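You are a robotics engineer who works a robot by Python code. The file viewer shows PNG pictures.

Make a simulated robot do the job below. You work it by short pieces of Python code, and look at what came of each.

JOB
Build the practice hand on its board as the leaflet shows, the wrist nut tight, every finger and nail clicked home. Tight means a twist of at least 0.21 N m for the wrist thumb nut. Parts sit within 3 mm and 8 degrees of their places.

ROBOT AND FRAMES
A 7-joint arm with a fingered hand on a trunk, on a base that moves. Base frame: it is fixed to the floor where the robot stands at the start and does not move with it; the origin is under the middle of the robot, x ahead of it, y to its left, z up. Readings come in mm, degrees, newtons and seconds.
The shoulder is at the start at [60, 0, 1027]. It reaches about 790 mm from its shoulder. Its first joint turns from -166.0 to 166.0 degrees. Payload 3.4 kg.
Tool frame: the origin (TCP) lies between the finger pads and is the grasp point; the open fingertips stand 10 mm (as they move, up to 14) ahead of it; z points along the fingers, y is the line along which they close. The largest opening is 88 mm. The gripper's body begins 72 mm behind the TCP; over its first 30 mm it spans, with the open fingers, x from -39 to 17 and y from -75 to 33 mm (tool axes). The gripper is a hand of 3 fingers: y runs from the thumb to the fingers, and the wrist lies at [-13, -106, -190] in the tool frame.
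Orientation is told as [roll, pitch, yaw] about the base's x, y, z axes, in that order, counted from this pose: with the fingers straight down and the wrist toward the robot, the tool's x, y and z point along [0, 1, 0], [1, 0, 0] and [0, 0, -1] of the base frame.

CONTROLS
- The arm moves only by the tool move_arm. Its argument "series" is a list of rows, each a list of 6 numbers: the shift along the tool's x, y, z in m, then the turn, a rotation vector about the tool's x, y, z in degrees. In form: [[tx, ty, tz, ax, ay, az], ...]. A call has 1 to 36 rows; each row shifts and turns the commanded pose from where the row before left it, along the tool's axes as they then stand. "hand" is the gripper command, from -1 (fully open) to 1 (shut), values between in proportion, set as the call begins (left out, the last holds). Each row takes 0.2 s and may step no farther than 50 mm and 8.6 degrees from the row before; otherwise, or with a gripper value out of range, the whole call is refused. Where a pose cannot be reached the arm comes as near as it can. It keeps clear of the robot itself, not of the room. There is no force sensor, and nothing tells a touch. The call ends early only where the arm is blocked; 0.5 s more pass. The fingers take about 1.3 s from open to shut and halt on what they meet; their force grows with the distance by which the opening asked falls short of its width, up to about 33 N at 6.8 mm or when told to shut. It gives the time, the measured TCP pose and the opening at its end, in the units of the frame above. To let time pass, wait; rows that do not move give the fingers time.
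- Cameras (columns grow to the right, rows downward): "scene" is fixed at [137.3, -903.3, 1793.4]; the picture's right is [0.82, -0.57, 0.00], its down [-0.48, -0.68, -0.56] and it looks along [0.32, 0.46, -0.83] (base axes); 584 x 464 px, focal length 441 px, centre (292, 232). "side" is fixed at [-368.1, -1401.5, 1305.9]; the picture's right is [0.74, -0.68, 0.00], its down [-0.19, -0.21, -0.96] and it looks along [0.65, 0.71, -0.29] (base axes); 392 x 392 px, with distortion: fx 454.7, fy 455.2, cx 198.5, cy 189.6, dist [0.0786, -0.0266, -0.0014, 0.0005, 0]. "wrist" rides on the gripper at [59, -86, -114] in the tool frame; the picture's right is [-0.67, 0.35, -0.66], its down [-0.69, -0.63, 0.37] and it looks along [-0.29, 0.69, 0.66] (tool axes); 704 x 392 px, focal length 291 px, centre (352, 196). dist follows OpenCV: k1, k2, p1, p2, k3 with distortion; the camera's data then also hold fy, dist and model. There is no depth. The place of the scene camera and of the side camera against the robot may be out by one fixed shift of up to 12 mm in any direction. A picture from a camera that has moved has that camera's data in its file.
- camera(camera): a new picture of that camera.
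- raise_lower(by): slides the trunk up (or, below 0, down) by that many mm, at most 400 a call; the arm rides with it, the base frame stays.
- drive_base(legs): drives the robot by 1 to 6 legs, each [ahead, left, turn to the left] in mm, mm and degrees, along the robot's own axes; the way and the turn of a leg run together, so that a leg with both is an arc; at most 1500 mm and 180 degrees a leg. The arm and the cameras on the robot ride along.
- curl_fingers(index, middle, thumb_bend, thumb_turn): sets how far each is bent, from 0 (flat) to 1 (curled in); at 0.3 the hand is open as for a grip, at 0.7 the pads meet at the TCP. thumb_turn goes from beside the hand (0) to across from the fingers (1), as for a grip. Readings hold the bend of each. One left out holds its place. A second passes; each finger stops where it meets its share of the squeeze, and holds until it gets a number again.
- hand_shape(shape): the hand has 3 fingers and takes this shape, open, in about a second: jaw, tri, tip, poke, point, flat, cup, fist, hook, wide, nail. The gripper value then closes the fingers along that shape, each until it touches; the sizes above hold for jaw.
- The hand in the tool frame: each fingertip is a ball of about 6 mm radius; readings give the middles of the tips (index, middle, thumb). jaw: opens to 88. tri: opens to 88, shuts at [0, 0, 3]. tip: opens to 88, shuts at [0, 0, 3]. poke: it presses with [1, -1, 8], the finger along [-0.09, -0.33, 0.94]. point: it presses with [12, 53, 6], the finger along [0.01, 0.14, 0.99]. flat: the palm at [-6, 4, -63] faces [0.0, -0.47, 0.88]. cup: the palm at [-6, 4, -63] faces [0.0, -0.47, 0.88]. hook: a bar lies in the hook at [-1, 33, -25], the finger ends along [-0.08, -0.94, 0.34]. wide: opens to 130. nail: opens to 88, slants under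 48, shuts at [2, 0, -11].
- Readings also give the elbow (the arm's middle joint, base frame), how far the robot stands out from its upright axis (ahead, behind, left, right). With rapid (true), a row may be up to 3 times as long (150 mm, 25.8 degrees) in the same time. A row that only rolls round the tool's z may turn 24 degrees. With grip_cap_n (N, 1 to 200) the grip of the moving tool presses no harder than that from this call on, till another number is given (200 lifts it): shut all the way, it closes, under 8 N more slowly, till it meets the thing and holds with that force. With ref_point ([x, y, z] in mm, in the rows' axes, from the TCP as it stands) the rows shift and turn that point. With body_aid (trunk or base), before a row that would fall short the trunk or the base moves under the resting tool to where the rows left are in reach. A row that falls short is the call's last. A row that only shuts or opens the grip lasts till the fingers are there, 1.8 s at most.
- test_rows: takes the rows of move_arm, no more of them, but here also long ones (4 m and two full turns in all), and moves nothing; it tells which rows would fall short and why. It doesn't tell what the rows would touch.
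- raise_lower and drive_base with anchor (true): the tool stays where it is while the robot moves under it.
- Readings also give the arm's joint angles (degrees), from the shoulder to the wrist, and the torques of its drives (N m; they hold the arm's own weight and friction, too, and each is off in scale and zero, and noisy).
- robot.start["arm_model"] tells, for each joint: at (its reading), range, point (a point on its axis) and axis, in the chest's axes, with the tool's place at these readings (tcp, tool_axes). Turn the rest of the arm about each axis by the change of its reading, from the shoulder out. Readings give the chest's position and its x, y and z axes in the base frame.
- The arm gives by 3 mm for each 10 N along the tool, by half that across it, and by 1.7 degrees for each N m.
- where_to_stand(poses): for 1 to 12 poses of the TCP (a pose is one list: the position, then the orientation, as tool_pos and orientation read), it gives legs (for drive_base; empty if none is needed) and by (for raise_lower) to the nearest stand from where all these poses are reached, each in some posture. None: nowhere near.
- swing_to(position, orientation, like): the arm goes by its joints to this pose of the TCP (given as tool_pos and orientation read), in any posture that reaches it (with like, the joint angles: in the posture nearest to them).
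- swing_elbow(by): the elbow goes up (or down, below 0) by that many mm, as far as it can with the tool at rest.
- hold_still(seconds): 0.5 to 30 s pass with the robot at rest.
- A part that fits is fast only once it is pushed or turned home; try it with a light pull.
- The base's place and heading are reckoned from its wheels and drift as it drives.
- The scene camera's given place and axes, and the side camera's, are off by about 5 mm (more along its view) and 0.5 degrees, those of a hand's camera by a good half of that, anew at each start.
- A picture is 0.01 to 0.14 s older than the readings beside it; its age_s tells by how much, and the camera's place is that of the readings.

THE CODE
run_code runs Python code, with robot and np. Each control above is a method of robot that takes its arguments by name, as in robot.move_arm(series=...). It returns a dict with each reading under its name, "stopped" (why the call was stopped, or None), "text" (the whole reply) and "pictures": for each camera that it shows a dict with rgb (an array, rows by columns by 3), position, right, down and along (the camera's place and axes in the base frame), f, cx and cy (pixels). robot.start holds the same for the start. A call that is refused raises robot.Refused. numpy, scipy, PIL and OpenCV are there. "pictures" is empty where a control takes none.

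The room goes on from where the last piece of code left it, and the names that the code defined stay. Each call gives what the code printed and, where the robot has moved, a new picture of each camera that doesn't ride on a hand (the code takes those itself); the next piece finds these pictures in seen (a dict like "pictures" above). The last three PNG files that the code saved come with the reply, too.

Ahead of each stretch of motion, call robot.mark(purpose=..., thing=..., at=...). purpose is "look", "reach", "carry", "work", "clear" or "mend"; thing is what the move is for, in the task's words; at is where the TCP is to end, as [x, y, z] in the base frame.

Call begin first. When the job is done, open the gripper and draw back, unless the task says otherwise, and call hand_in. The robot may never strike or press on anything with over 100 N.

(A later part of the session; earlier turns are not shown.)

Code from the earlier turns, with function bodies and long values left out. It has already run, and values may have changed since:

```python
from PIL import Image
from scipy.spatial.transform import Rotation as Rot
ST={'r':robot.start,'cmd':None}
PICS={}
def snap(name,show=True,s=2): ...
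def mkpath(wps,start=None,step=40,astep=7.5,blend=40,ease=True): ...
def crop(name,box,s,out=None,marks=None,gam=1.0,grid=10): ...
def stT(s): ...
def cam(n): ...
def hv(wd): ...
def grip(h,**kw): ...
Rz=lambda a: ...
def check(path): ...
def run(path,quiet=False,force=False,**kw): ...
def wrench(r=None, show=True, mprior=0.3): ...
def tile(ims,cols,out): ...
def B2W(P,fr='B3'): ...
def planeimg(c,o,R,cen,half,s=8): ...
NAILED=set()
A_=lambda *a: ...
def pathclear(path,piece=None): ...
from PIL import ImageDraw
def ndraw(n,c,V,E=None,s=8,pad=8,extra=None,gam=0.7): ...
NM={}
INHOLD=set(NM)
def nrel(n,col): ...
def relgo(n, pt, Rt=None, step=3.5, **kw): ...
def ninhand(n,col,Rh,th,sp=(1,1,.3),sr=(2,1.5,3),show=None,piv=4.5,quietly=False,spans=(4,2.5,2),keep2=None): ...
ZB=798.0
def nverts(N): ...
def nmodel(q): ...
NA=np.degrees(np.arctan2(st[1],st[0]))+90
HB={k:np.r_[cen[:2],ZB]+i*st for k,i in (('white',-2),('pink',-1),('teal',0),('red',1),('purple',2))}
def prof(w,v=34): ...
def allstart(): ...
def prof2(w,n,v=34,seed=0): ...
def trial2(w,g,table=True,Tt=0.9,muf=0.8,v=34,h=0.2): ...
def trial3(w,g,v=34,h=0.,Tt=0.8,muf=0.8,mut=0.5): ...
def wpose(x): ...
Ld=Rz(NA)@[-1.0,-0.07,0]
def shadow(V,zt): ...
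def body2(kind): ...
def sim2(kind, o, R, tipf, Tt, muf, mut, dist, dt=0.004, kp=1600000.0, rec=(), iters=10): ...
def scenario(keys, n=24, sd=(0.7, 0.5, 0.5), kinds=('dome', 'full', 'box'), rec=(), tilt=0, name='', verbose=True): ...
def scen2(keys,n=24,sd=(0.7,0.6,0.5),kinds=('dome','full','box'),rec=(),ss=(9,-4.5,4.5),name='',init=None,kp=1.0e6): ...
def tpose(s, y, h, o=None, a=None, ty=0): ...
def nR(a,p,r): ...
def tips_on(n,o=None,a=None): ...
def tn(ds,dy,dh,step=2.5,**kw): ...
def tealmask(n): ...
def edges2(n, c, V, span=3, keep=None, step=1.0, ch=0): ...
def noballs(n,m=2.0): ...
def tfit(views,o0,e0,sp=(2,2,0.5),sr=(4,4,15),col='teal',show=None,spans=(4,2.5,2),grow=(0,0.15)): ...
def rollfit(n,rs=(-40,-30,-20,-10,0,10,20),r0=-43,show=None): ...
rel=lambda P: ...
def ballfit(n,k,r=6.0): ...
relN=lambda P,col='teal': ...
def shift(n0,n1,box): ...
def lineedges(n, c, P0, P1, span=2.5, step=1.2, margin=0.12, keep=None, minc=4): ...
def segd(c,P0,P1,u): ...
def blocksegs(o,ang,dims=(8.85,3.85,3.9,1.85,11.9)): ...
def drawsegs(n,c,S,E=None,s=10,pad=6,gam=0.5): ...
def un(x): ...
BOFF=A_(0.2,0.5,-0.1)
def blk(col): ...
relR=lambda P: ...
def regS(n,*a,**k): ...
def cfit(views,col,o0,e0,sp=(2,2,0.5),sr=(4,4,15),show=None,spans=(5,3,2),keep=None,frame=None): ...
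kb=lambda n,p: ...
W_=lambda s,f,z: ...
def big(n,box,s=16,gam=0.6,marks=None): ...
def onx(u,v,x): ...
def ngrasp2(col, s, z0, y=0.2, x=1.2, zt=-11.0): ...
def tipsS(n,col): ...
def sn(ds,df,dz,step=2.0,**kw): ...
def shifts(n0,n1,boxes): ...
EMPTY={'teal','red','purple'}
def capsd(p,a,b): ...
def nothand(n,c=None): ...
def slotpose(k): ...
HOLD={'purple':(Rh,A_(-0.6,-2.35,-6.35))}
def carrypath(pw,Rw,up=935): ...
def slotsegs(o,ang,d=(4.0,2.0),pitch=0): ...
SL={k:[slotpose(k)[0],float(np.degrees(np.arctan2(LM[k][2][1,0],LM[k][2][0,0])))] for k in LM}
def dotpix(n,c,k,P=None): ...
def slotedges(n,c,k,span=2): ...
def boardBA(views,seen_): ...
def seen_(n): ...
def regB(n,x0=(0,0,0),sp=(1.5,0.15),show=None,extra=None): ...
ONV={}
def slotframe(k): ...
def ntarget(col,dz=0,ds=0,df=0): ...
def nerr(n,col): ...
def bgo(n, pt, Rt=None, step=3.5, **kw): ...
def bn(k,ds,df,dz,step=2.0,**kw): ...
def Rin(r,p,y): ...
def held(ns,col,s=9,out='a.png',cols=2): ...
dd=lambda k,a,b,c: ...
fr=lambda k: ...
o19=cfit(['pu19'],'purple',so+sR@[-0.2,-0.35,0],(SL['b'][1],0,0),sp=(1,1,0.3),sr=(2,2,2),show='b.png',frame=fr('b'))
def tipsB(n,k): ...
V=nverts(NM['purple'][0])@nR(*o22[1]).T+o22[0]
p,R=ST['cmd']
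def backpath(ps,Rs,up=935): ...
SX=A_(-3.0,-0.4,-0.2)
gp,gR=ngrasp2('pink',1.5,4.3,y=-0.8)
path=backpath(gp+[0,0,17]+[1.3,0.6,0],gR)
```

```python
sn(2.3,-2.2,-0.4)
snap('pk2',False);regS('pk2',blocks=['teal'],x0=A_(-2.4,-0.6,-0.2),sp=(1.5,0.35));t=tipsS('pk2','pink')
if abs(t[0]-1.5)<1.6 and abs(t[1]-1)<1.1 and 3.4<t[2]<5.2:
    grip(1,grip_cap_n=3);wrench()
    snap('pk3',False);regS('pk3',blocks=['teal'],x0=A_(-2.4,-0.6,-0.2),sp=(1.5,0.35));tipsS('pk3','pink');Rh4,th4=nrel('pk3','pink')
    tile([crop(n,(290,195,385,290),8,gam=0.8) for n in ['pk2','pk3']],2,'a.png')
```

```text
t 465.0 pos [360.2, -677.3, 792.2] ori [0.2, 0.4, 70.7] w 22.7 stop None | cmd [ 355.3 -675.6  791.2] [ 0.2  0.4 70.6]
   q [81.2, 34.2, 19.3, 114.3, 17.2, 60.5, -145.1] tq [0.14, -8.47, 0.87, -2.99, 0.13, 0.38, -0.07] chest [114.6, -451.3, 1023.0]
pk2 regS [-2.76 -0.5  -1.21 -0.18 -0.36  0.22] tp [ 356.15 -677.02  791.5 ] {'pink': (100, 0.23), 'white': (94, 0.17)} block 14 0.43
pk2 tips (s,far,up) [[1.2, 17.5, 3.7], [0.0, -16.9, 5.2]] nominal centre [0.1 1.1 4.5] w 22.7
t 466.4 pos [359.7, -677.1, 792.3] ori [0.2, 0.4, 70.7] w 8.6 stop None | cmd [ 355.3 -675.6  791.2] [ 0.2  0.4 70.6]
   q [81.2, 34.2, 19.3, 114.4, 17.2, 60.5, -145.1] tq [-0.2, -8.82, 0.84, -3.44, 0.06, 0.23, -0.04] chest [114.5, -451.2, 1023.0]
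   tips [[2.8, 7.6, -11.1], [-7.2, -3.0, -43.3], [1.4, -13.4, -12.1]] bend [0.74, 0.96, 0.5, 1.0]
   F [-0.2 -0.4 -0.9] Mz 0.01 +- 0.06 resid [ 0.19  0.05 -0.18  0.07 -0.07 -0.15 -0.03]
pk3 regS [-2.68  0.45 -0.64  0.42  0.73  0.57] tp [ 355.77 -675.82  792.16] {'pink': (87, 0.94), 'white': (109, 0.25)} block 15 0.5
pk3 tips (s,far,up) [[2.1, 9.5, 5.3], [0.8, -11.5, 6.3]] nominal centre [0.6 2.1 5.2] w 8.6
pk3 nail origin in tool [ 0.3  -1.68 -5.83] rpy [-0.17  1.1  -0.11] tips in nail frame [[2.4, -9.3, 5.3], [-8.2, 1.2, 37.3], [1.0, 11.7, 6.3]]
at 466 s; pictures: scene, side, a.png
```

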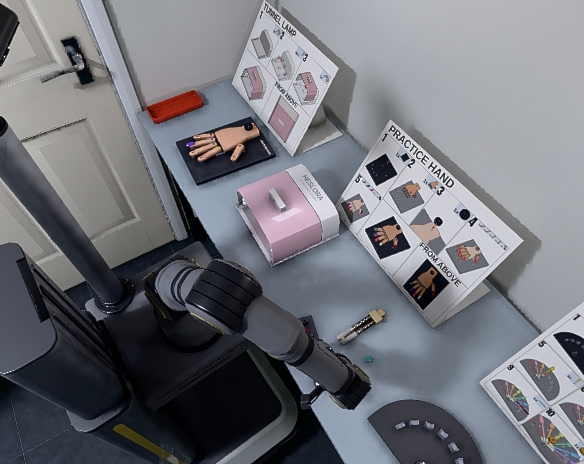

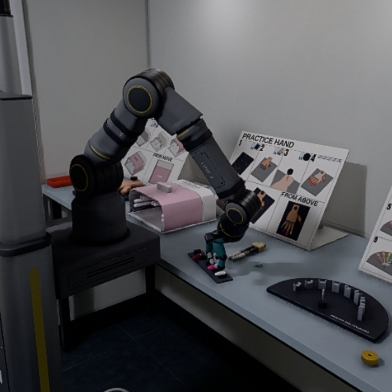

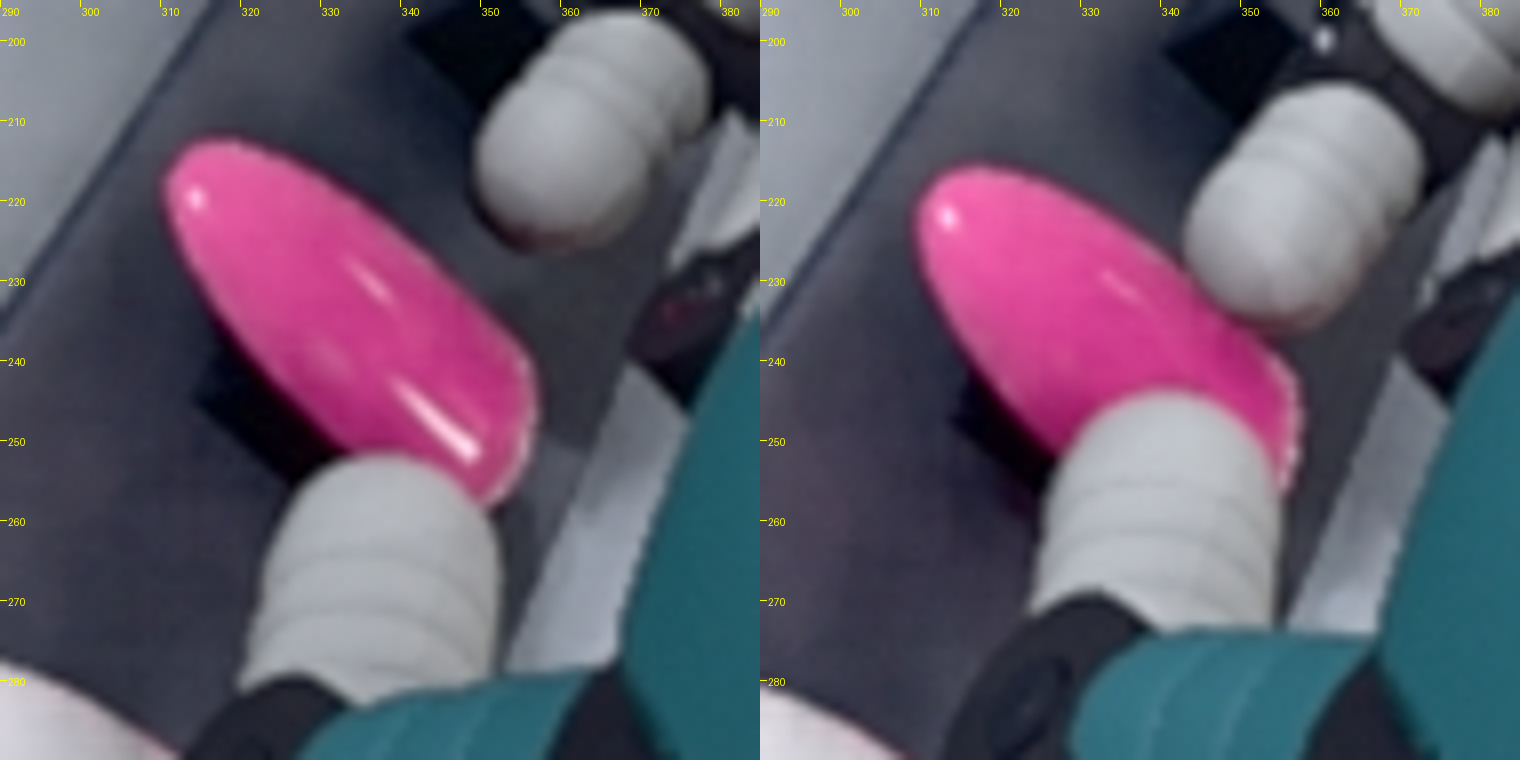

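```python
robot.mark(purpose='carry',thing='pink nail',at=[float(x) for x in B2W(SL['g'][0]+[0,0,-6])])
regS('pk3',blocks=['teal'],cols=['white'],x0=A_(-2.4,0.2,-0.6),sp=(1.0,0.25));tipsS('pk3','pink');Rh4,th4=nrel('pk3','pink')
sn(0,0,2.6,step=1.4);print(ST['r']['fingertips']);wrench()
snap('pk4',False)
BX={'nail':(306,212,335,242),'white':(258,275,305,310),'thumb':(328,242,356,268),'index':(344,205,372,234)}
shifts('pk3','pk4',BX)
for n in ['pk2','pk3','pk4']: a=ninhand(n,'pink',Rh4,th4,sp=(1,1,.2),sr=(6,3,3))
tile([crop(n,(290,195,385,290),8,gam=0.8) for n in ['pk3','pk4']],2,'a.png')
```

```text
pk3 regS [-2.47  0.51 -0.69  0.22 -0.15  0.64] tp [ 355.99 -675.76  792.11] {'white': (109, 0.2)} block 15 0.64
pk3 tips (s,far,up) [[2.1, 9.6, 5.2], [0.8, -11.4, 6.2]] nominal centre [0.6 2.2 5.1] w 8.6
pk3 nail origin in tool [ 0.4  -1.79 -5.89] rpy [-0.07  0.21 -0.18] tips in nail frame [[2.4, -9.4, 5.2], [-7.7, 1.1, 37.4], [0.9, 11.6, 6.2]]
t 467.6 pos [358.3, -677.0, 794.8] ori [0.2, 0.4, 70.7] w 7.0 stop None | cmd [ 355.3 -675.6  793.8] [ 0.2  0.4 70.6]
   q [81.3, 33.7, 19.4, 114.6, 17.3, 60.7, -145.1] tq [-0.2, -8.93, 0.91, -3.32, 0.09, 0.31, -0.01] chest [114.6, -451.2, 1023.0]
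[[2.5, 6.3, -9.8], [-6.8, -2.8, -44.7], [1.4, -13.4, -12.1]]
   F [-0.3 -0.1 -0.5] Mz -0.01 +- 0.06 resid [ 0.19 -0.11 -0.1   0.21 -0.04 -0.07 -0.  ]
pk3 pk4 {'nail': (array([-3.1,  3.1]), 0.964), 'white': (array([-1.5,  2.7]), 0.998), 'thumb': (array([ 0.4, -0.7]), 0.989), 'index': (array([-0.7,  1.1]), 0.995)}
pk2 nail in hand dx [ 0.37 -1.62  0.03 -0.14 -0.33  0.63  0.02] N 101 rms 0.19 origin [ 0.76 -0.12 -5.89] rpy [-0.2  -0.12  0.45]
pk3 nail in hand dx [ -0.43   0.4   -0.01 -10.53   0.81  -0.08   0.01] N 90 rms 0.36 origin [-0.04 -2.12 -5.96] rpy [-10.6    1.01  -0.34]
pk4 nail in hand dx [ -0.21   2.02  -0.02 -16.3    4.16   4.18   0.13] N 91 rms 0.34 origin [ 0.19 -3.4  -6.25] rpy [-16.22   4.9    3.35]
at 468 s; pictures: scene, side, a.png
```

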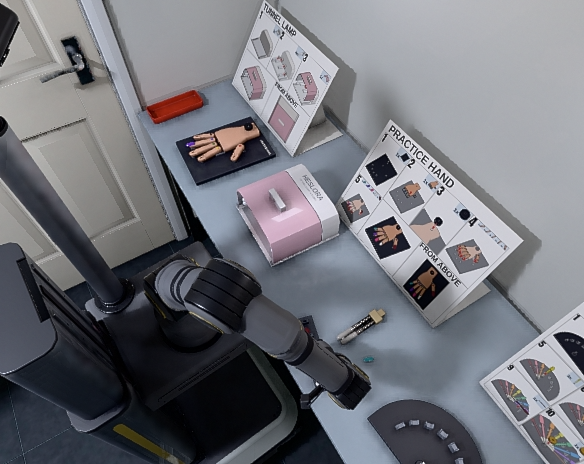

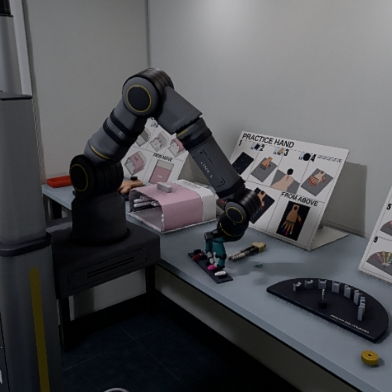

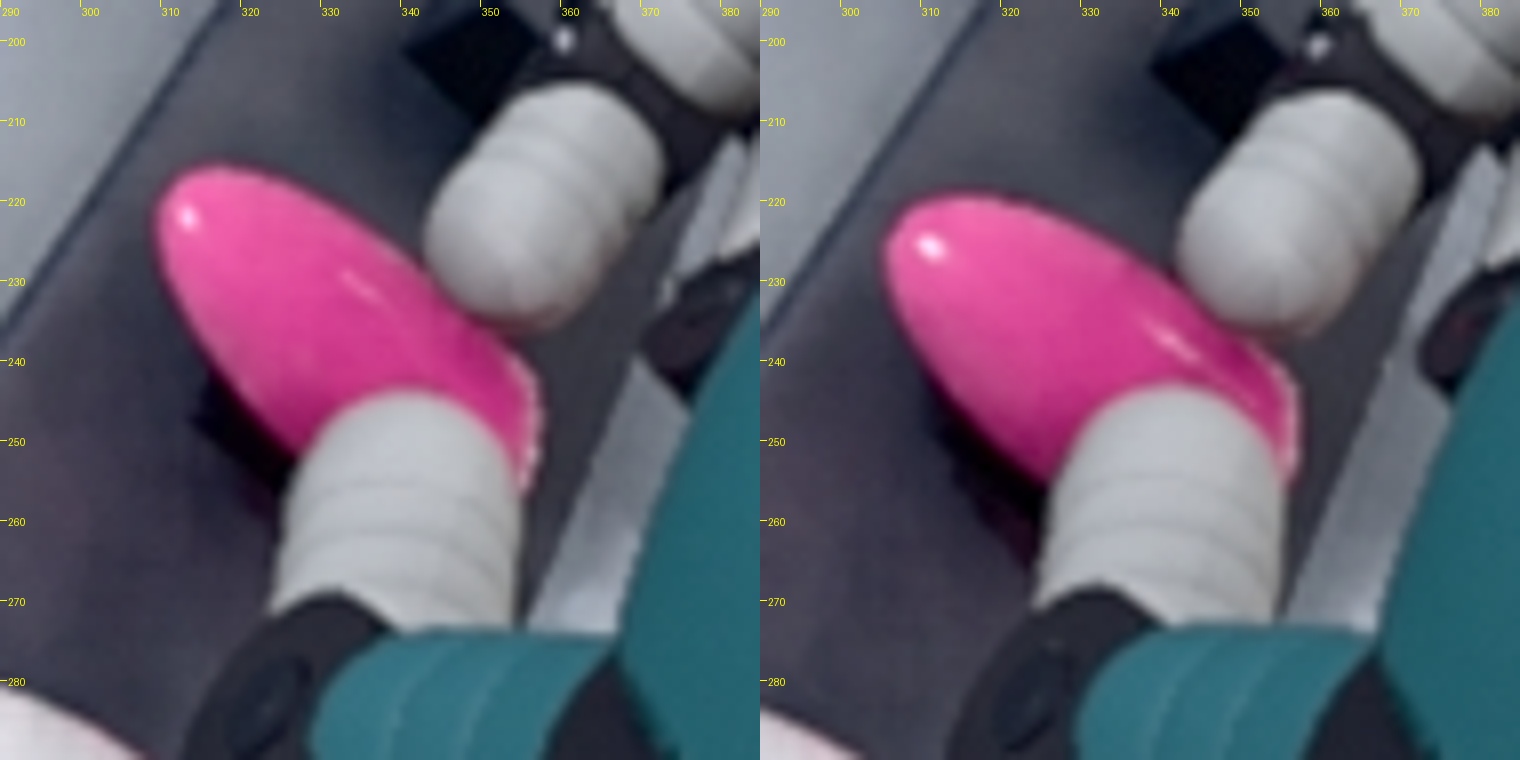

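```python
robot.mark(purpose='mend',thing='pink nail',at=[float(x) for x in gp-SX-[0,0,1]])
p,R=ST['cmd'];ds=lambda a,b,c:Rz(NA)@[a,-b,c]
run([(p+ds(0,0,-1.3),R),(p+ds(0,0,-2.6),R)])
run([(p+ds(0,0,-2.6),R),(p+ds(0,0,-2.6),R),(p+ds(0.2,0,-3.0),R),(p+ds(0.4,0,-3.8),R),(p+ds(0.5,0,-4.2),R)],hand=hv(21),grip_cap_n=20)
snap('pk5',False);regS('pk5',blocks=['teal'],x0=A_(-2.4,0.2,-0.5),sp=(1.0,0.3));t=tipsS('pk5','pink');wrench()
tile([crop(n,(290,195,385,290),8,gam=0.8) for n in ['pk2','pk5']],2,'a.png')
```

```text
t 468.4 pos [358.2, -677.1, 792.7] ori [0.2, 0.4, 70.7] w 6.9 stop None | cmd [ 355.3 -675.6  791.2] [ 0.2  0.4 70.6]
   q [81.3, 33.9, 19.4, 114.7, 17.3, 60.4, -145.2] tq [-0.03, -7.26, 0.36, -2.44, -0.2, -0.03, -0.08] chest [114.4, -451.2, 1023.1]
t 470.4 pos [358.8, -677.4, 789.4] ori [0.2, 0.4, 70.7] w 21.9 stop None | cmd [ 354.8 -675.5  789.6] [ 0.2  0.4 70.6]
   q [81.2, 34.3, 19.3, 114.6, 17.2, 60.2, -145.3] tq [-0.43, -8.77, 0.85, -3.13, 0.08, 0.11, -0.03] chest [114.5, -451.2, 1023.0]
pk5 regS [-3.11  1.51  1.36  0.09  1.64 -0.  ] tp [ 354.84 -675.13  791.32] {'pink': (95, 0.54), 'white': (99, 0.39)} block 13 0.95
pk5 tips (s,far,up) [[2.1, 18.6, 4.2], [1.1, -14.8, 5.9]] nominal centre [1.5 2.6 4.4] w 21.9
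   F [ 0.2 -0.1 -2.2] Mz -0.02 +- 0.06 resid [-0.04  0.09 -0.17  0.36 -0.05 -0.27 -0.02]
at 470 s; pictures: scene, side, a.png
```

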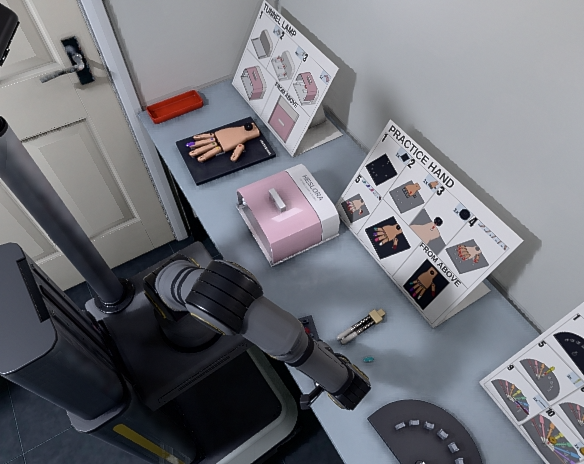

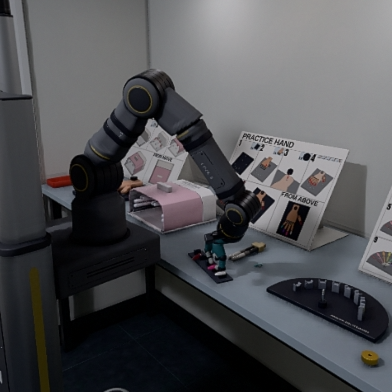

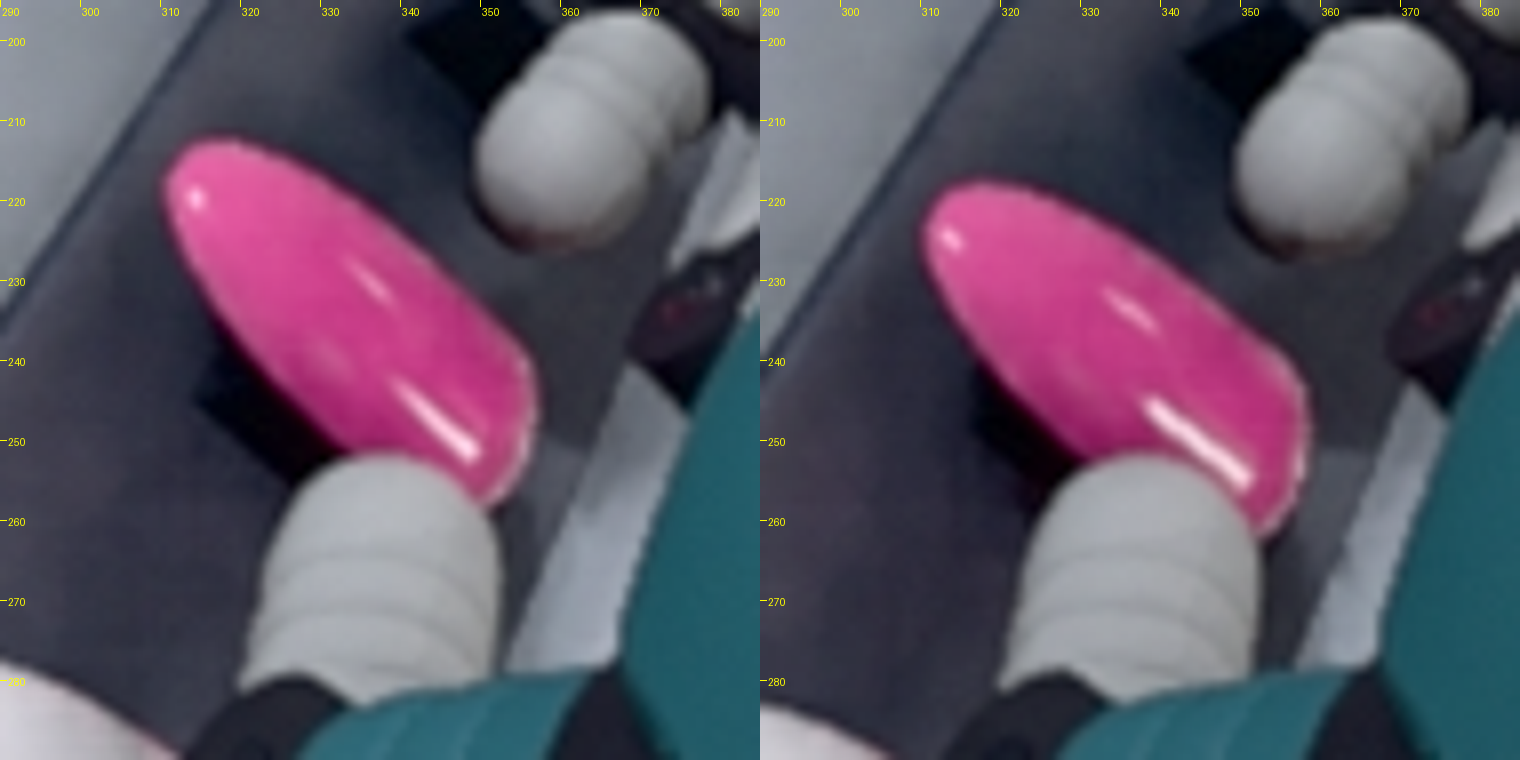

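```python
def stripsegs():
    return []
for n in ['pk1','pk2','pk3','pk4','pk5']:
    regS(n,blocks=['teal','red','purple'],cols=['white'],x0=A_(-2.5,0.2 if n>'pk2' else -0.6,-0.3),sp=(1.0,0.3));t=tipsS(n,'pink')
shifts('pk2','pk5',{'white':(258,275,305,310),'blk':(338,192,352,210),'edge':(288,196,318,236),'lamp':(400,10,520,110),'table':(230,100,280,180)})
frS=lambda col:(lambda P:(((np.array(P)-np.r_[HB[col][:2],ZB])@Rz(NA)-[BOFF[0],0.35,0])*[1,-1,1]).round(2))
a=cfit(['pk5'],'pink',NM['pink'][1],(NA,0,0),sp=(1,1,0.1),sr=(4,1,3),frame=frS('pink'))
a=cfit(['pk2'],'pink',NM['pink'][1],(NA,0,0),sp=(1,1,0.1),sr=(4,1,3),frame=frS('pink'))
```

```text
pk1 regS [-2.55 -0.18  0.08  0.28 -0.17  0.52] tp [ 357.84 -675.21  791.92] {'white': (104, 0.16)} block 37 0.42
pk1 tips (s,far,up) [[0.2, 19.7, 4.2], [-1.1, -14.7, 5.5]] nominal centre [-1.   3.3  4.9] w 22.7
pk2 regS [-2.7  -0.3  -1.28  0.36 -0.26  0.28] tp [ 356.22 -676.82  791.43] {'white': (93, 0.2)} block 41 0.57
pk2 tips (s,far,up) [[1.2, 17.6, 3.8], [-0.0, -16.8, 5.0]] nominal centre [0.  1.2 4.4] w 22.7
pk3 regS [-2.33  0.46 -0.72  0.25 -0.23  0.47] tp [ 356.12 -675.8   792.07] {'white': (110, 0.2)} block 42 0.51
pk3 tips (s,far,up) [[2.0, 9.6, 5.2], [0.7, -11.4, 6.2]] nominal centre [0.4 2.2 5.1] w 8.6
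pk4 regS [-1.07  0.89 -0.81  0.3  -0.18  0.43] tp [ 355.58 -675.24  794.07] {'white': (112, 0.21)} block 38 0.5
pk4 tips (s,far,up) [[2.4, 8.6, 5.9], [1.4, -11.1, 8.2]] nominal centre [1.1 2.5 7.1] w 7.0
pk5 regS [-2.32  2.06  0.25  0.19  0.    0.41] tp [ 355.62 -674.58  790.22] {'white': (99, 0.17)} block 36 0.67
pk5 tips (s,far,up) [[1.9, 19.2, 3.3], [0.8, -14.2, 4.6]] nominal centre [1.3 3.2 3.2] w 21.9
pk2 pk5 {'white': (array([0.8, 5.6]), 0.997), 'blk': (array([-1.5,  3.3]), 0.911), 'edge': (array([0.1, 5.6]), 0.995), 'lamp': (array([1.7, 0.2]), 0.993), 'table': (array([2.4, 1.2]), 0.999)}
['pk5'] pink o [ 354.75 -676.95  797.98] [ 0.19  0.42 -0.02] ypr [166.28  -0.66  -1.03] sd [0.1  0.1  0.1  0.81 0.82 1.26] grow -0.15 [(97, 0.2)]
['pk2'] pink o [ 355.   -677.1   797.99] [-0.1   0.36 -0.01] ypr [161.45  -0.53  -0.27] sd [0.1  0.1  0.1  0.86 0.84 1.1 ] grow -0.08 [(101, 0.19)]
at 470 s; pictures: none, as the robot has not moved
```

```python
sn(0,-1.1,0)
grip(1,grip_cap_n=3);wrench()
snap('pk6',False);regS('pk6',blocks=['teal','red','purple'],cols=['white'],x0=A_(-2.4,1.5,-0.2),sp=(1.0,0.3));tipsS('pk6','pink');Rh4,th4=nrel('pk6','pink')
a=ninhand('pk6','pink',Rh4,th4,sp=(1,1,.2),sr=(6,3,4))
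tile([crop(n,(290,195,385,290),8,gam=0.8) for n in ['pk5','pk6']],2,'a.png')
```

```text
t 471.2 pos [356.5, -677.9, 791.4] ori [0.2, 0.5, 70.8] w 22.1 stop None | cmd [ 354.5 -676.5  789.6] [ 0.2  0.4 70.6]
   q [81.3, 34.3, 19.2, 114.6, 17.1, 60.2, -145.4] tq [0.37, -7.9, 0.36, -3.45, -0.08, 0.36, -0.05] chest [114.6, -451.2, 1023.0]
t 472.6 pos [356.2, -677.9, 791.1] ori [0.4, 0.3, 70.8] w 8.9 stop None | cmd [ 354.5 -676.5  789.6] [ 0.2  0.4 70.6]
   q [81.4, 34.4, 19.2, 114.5, 17.1, 60.3, -145.5] tq [-0.08, -8.94, 0.91, -3.22, 0.08, 0.26, -0.01] chest [114.5, -451.2, 1023.0]
   tips [[3.0, 8.9, -11.1], [-7.5, -2.9, -42.5], [2.0, -13.0, -11.8]] bend [0.74, 0.96, 0.5, 1.0]
   F [-0.3 -0.1 -0.9] Mz -0.03 +- 0.06 resid [ 0.31 -0.07 -0.11  0.26 -0.05 -0.12 -0.  ]
pk6 regS [-0.24  1.58 -0.3   0.09  0.06  0.58] tp [ 355.  -674.8  790.4] {'white': (108, 0.2)} block 34 0.62
pk6 tips (s,far,up) [[3.5, 11.5, 3.5], [2.6, -10.4, 4.3]] nominal centre [1.7 2.8 3.4] w 8.9
pk6 nail origin in tool [-0.8  -2.4  -7.59] rpy [-0.19  0.46 -0.12] tips in nail frame [[3.8, -11.3, 3.5], [-7.0, 0.4, 34.9], [2.7, 10.6, 4.3]]
pk6 nail in hand dx [ 0.05  0.04 -0.02 -1.77  0.75  0.9  -0.21] N 90 rms 0.31 origin [-0.76 -2.35 -7.64] rpy [-1.94  1.23  0.77]
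at 473 s; pictures: scene, side, a.png
```

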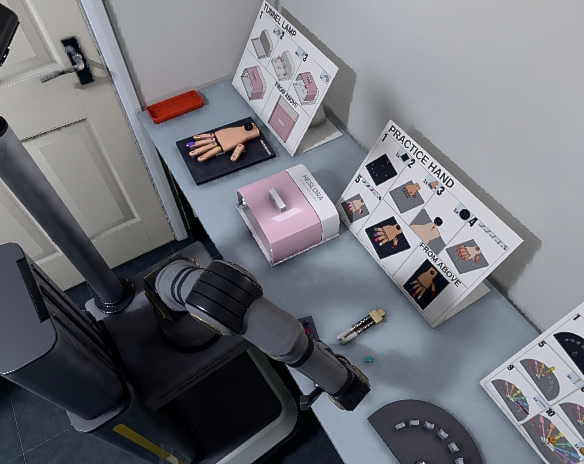

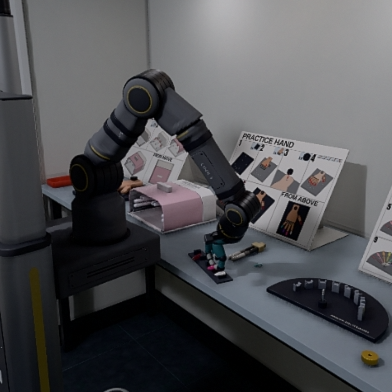

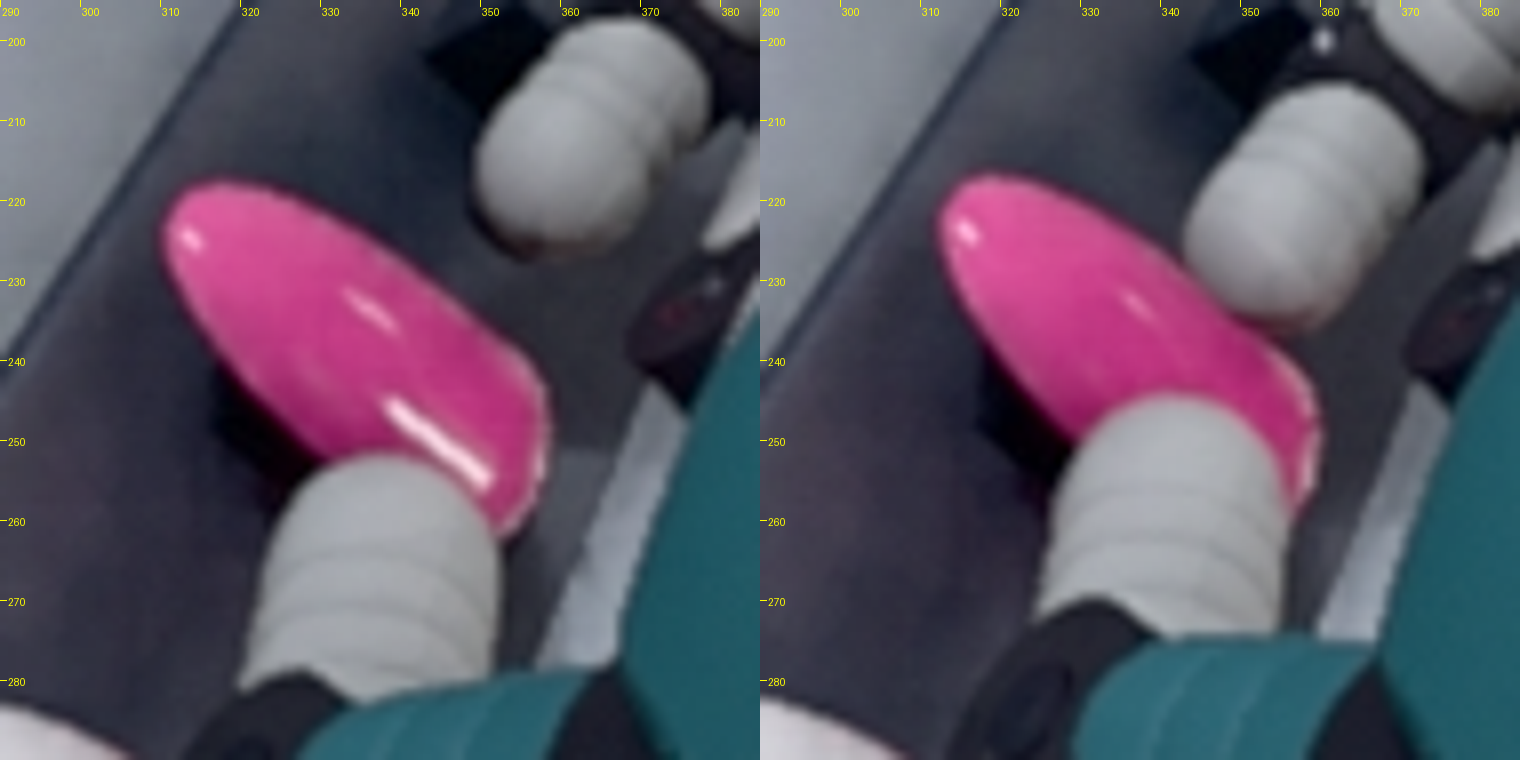

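```python
robot.mark(purpose='carry',thing='pink nail',at=[float(x) for x in B2W(SL['g'][0]+[0,0,-6])])
sn(0,0,2.8,step=1.4);print(ST['r']['fingertips']);wrench()
snap('pk7',False)
BX={'nail':(308,212,337,242),'white':(258,279,305,314),'thumb':(328,242,356,268),'index':(344,205,372,234)}
shifts('pk6','pk7',BX)
a=ninhand('pk7','pink',Rh4,th4,sp=(1,1,.2),sr=(6,3,4))
tile([crop(n,(290,195,385,290),8,gam=0.8) for n in ['pk6','pk7']],2,'a.png')
```

```text
t 473.4 pos [356.5, -677.6, 792.7] ori [0.3, 0.5, 70.7] w 7.8 stop None | cmd [ 354.5 -676.5  792.4] [ 0.2  0.4 70.6]
   q [81.5, 33.9, 19.3, 114.8, 17.2, 60.4, -145.4] tq [-0.21, -8.96, 1.28, -3.17, 0.21, 0.57, -0.01] chest [114.5, -451.3, 1023.0]
[[3.0, 8.9, -11.1], [-6.8, -3.3, -43.9], [0.6, -12.4, -11.5]]
   F [-0.1  0.7  0.8] Mz -0.00 +- 0.06 resid [ 0.18 -0.14  0.26  0.33  0.08  0.19 -0.  ]
pk6 pk7 {'nail': (array([-0.8,  0.8]), 0.995), 'white': (array([-2.4,  2.3]), 0.999), 'thumb': (array([-0.4,  0.3]), 0.992), 'index': (array([-0.6,  0.8]), 0.995)}
pk7 nail in hand dx [ 0.21  0.66 -0.04 -1.72  0.72  1.54 -0.2 ] N 89 rms 0.38 origin [-0.6  -2.92 -7.61] rpy [-1.89  1.21  1.41]
at 473 s; pictures: scene, side, a.png
```

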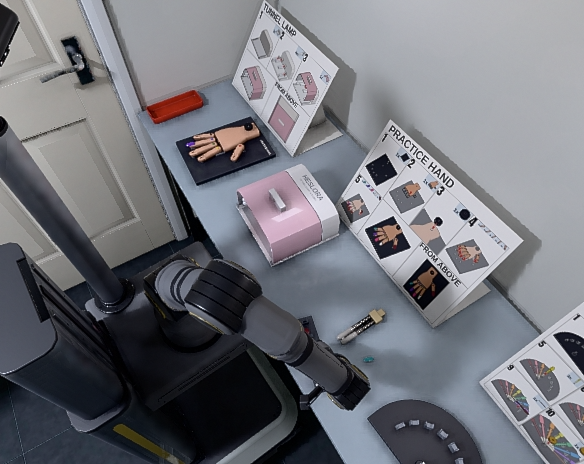

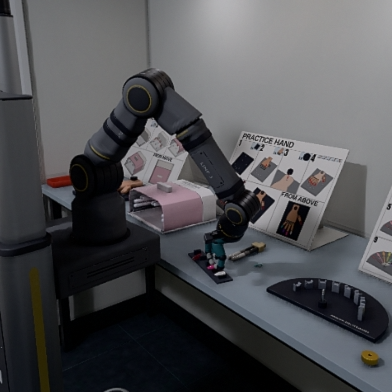

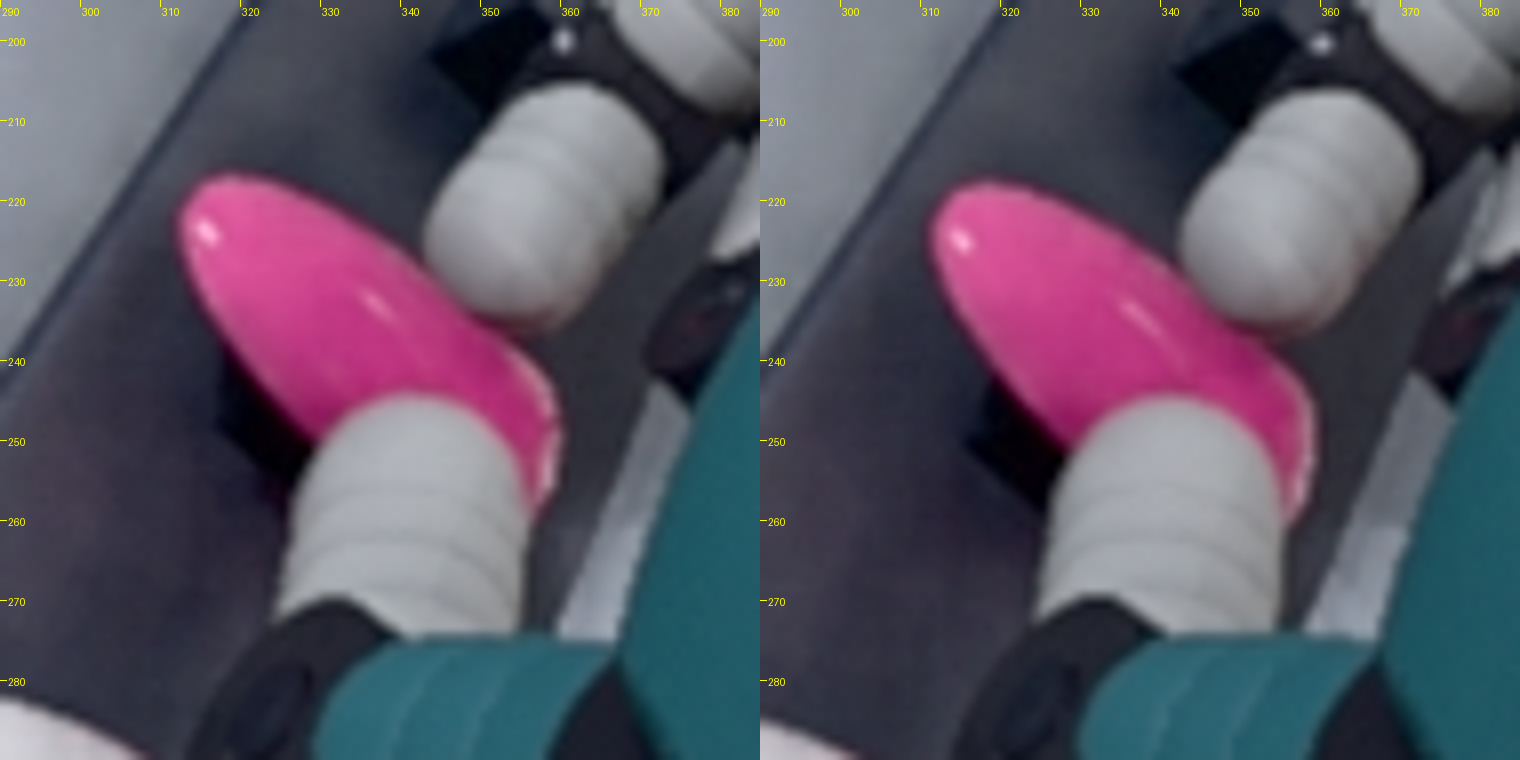

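```python
Rh,th=a;HOLD['pink']=(Rin(-1,1.2,1.4),th+A_(0.2,-0.85,0));INHOLD.discard('pink');EMPTY.add('pink')
def carrypath(pw,Rw,up=935):
    p,R=ST['cmd'];Rm=Rot.from_matrix([R,Rw]).mean().as_matrix()
    first=[(p+[0,0,2],R),(p+[0,0,6],R),(p+[0,0,13],R)]
    return first+mkpath([(p+[6,14,55],R),(A_(436,-490,up-10),R),(A_(462,-330,up+6),Rm),(A_(465,-150,up),Rm),(pw+[6,-45,42],Rw),(pw+[0,0,10],Rw),(pw,Rw)],start=first[-1],step=42,blend=40)
BOFFC=A_(0.7,0.3,0.6)     # command minus place near the board
def bcmd(pt,Rt): return B2W(pt)+BOFFC,stT('B3')[0].T@Rt
path=carrypath(*bcmd(*ntarget('pink',19)));print(len(path),check(path)[0],pathclear(path[5:-3]))
run(path);print(ST['r']['fingertips'])
snap('pk8');regB('pk8');e=nerr('pk8','pink');a=ninhand('pk8','pink',Rh,th,sp=(1,1,.1),sr=(6,3,4))
```

```text
25 True [((31, 'tips', 'lamp'), [457.0, -363.0, 938.0]), ((32, 'tips', 'lamp'), [461.0, -322.0, 940.0]), ((34, 'tips', 'lamp'), [463.0, -281.0, 939.0])]
t 478.9 pos [430.9, 65.5, 828.0] ori [1.1, 1.1, 80.7] w 1.5 stop None | cmd [430.7  62.6 830.3] [ 1.2  1.  80.7]
   q [-39.9, 50.1, 26.8, 79.2, -8.2, 21.8, -21.5] tq [-0.08, -12.32, 2.44, -5.06, 0.07, -0.26, -0.04] chest [113.9, -450.9, 1022.5]
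[[3.8, 4.1, -11.3], [-6.8, -3.3, -43.9], [1.7, -8.9, -11.8]]
pk8 regB [-0.53  0.86 -0.12 -0.25 -0.04 -0.15] sd [0.24 0.13 0.34] tp [424.43  70.11 828.24] slots {'y': 8} dots {'y': [0.1, 0.3]} {'purple': 38} med 0.08
pk8 tab root vs slot (s,far,up) [-0.27  3.66 17.56] rpy [ 0.33  0.12 -0.15]
pk8 nail in hand dx [ 0.56 -0.04 -0.01  2.92  1.06  3.76 -0.2 ] N 60 rms 0.49 origin [-0.03 -2.62 -7.68] rpy [1.15 2.3  5.17]
at 479 s; pictures: scene, side, pk8.png
```

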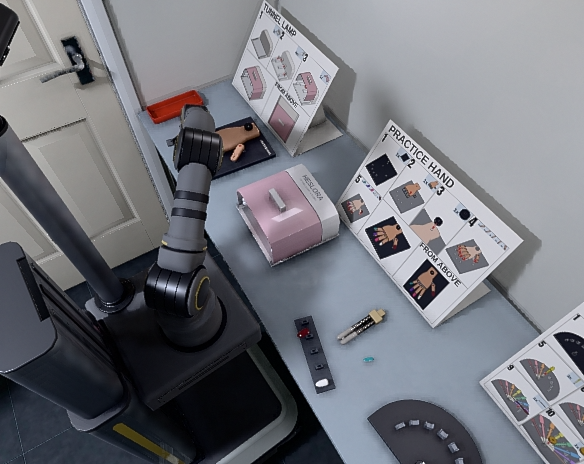

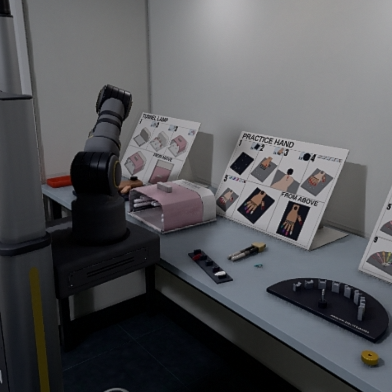

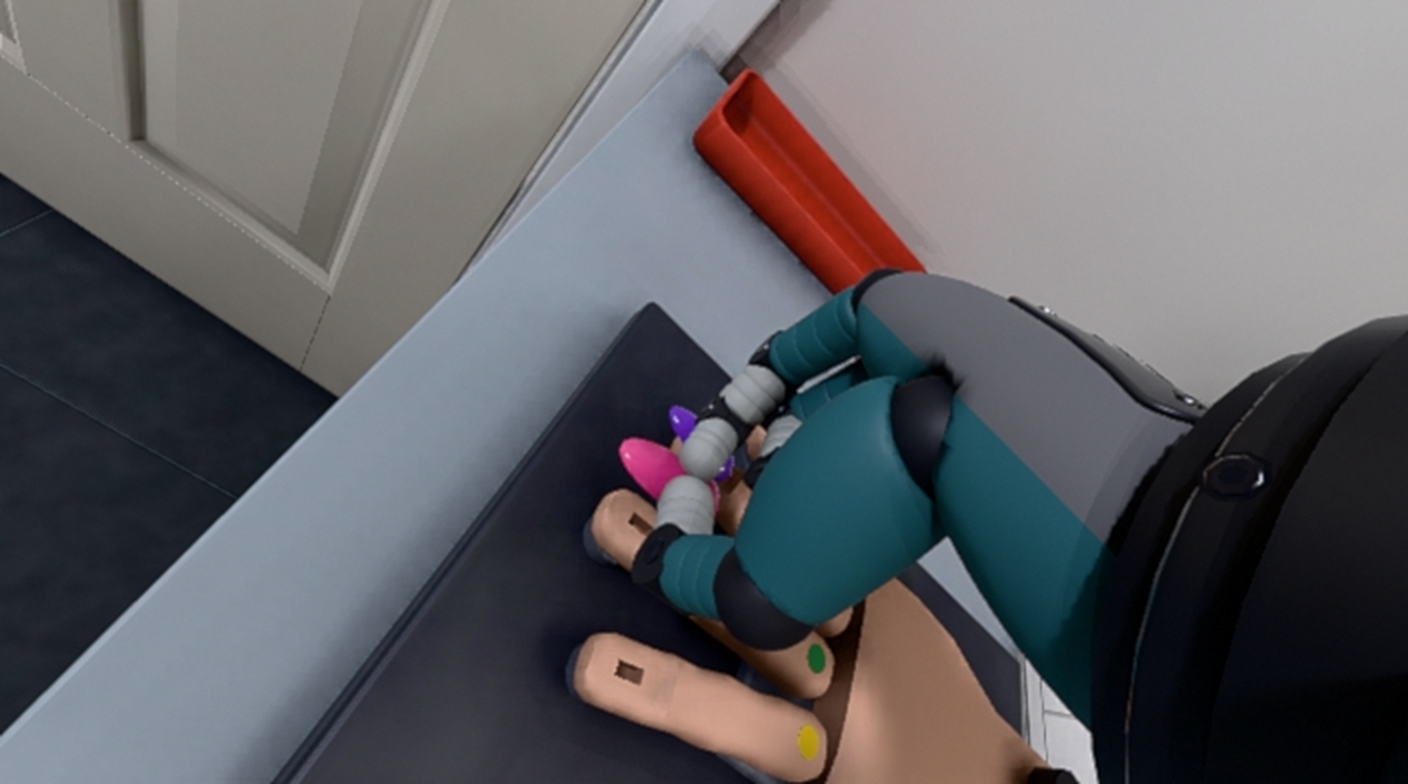

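```python
tile([crop(n,(295,200,380,290),9,gam=0.8) for n in ['pk7','pk8']],2,'a.png')
print(PICS['pk8'].get('age_s'),ST['r']['bend'])
for z in (-7.6,-6,-4.5,-3): a=ninhand('pk8','pink',Rh,np.r_[th[:2]+A_(-0.5,0.78)*(z+7.6),z],sp=(1,1,.1),sr=(15,5,5))
```

```text
0.101 [0.76, 0.97, 0.5, 1.0]
pk8 nail in hand dx [ 0.63 -0.03 -0.01  3.82  0.39  4.28 -0.17] N 61 rms 0.58 origin [ 0.05 -2.61 -7.61] rpy [2.04 1.6  5.7 ]
pk8 nail in hand dx [ 0.86  0.05 -0.01  2.39  0.81  3.56 -0.19] N 61 rms 0.61 origin [-0.53 -1.49 -6.04] rpy [0.6  2.07 4.96]
pk8 nail in hand dx [ 1.07  0.03 -0.01  1.82  1.24  3.44 -0.14] N 61 rms 0.58 origin [-1.07 -0.31 -4.57] rpy [0.04 2.51 4.83]
pk8 nail in hand dx [ 1.28  0.07 -0.01  1.48  1.52  3.17 -0.05] N 61 rms 0.56 origin [-1.62  0.8  -3.09] rpy [-0.3   2.79  4.55]
at 479 s; pictures: a.png
```

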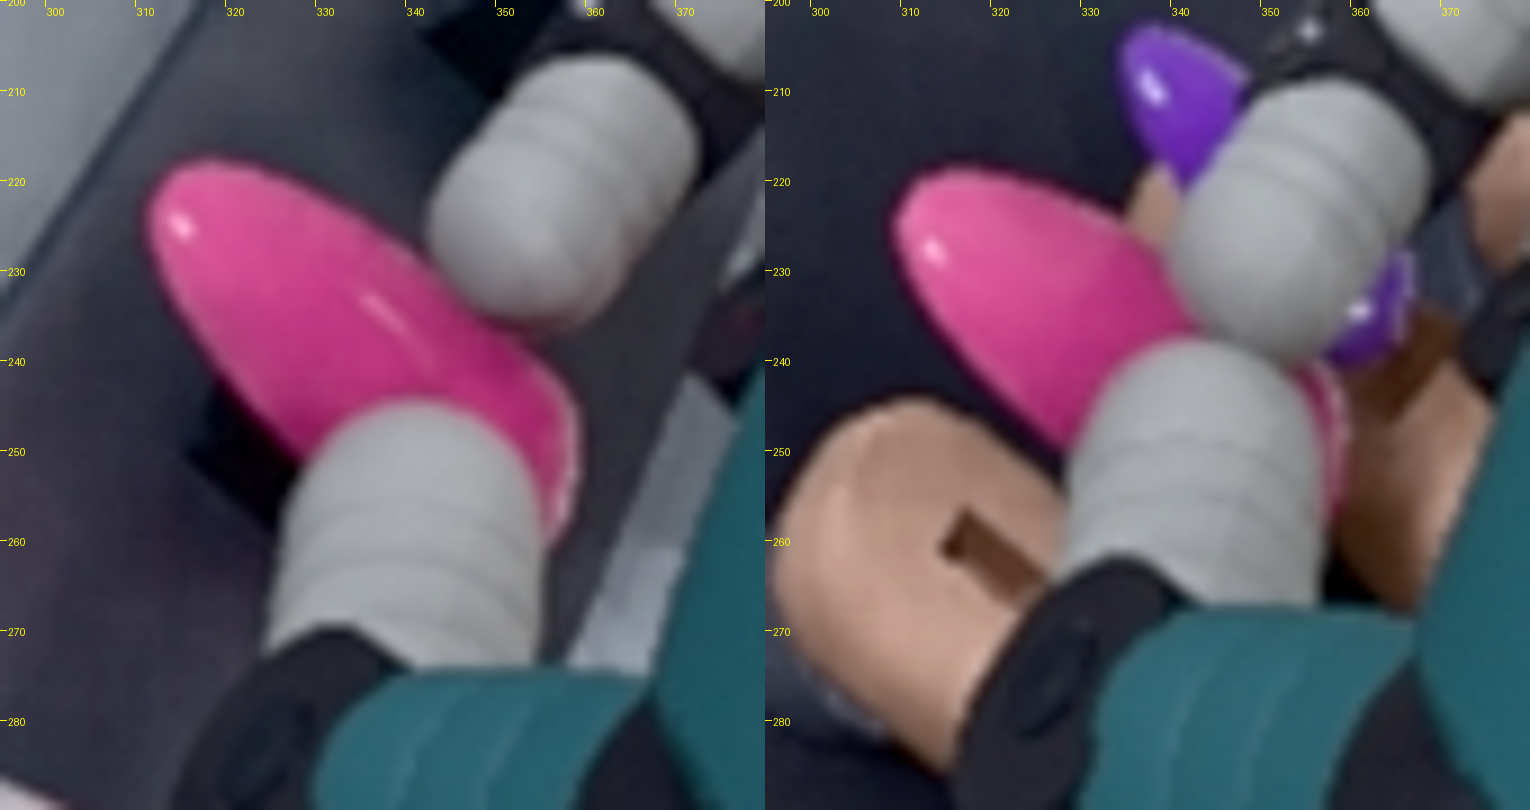

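```python
def rect2(n,k,half=(13,10),s=22,cen=(2,0),lo=None,hi=None):
    so,sR=slotframe(k);c=dict(cam(n));c['rgb']=PICS[n]['rgb'];I,Lc=planeimg(c,so,sR,A_(cen[0],cen[1],0),half,s);g=I[...,0].astype(float)
    hi=hi or np.percentile(g,97);lo=lo or hi*0.68;g=np.clip((g-lo)/(hi-lo),0,1)*255
    J=np.stack([g,g*0.9+0.1*I[...,1],g*0.8+0.2*I[...,2]],-1)[::-1].astype(np.uint8);im=Image.fromarray(J);d=ImageDraw.Draw(im)
    for x in range(-12,16,2):
        for y in range(-10,11,2):
            X,Y=(x-cen[0]+half[0])*s,(half[1]-y+cen[1])*s;d.ellipse([X-1,Y-1,X+1,Y+1],fill=(0,160,255) if (x or y) else (255,0,0))
    d.text((2,2),n,fill=(0,255,0));return im
tile([rect2('pk8','g'),rect2('pu8','b'),rect2('pu9','b'),rect2('pu10','b'),rect2('pu11','b'),rect2('pu12','b')],3,'a.png')
print(Ld)
```

```text
[ 1.  -0.3  0. ]
at 479 s; pictures: a.png
```

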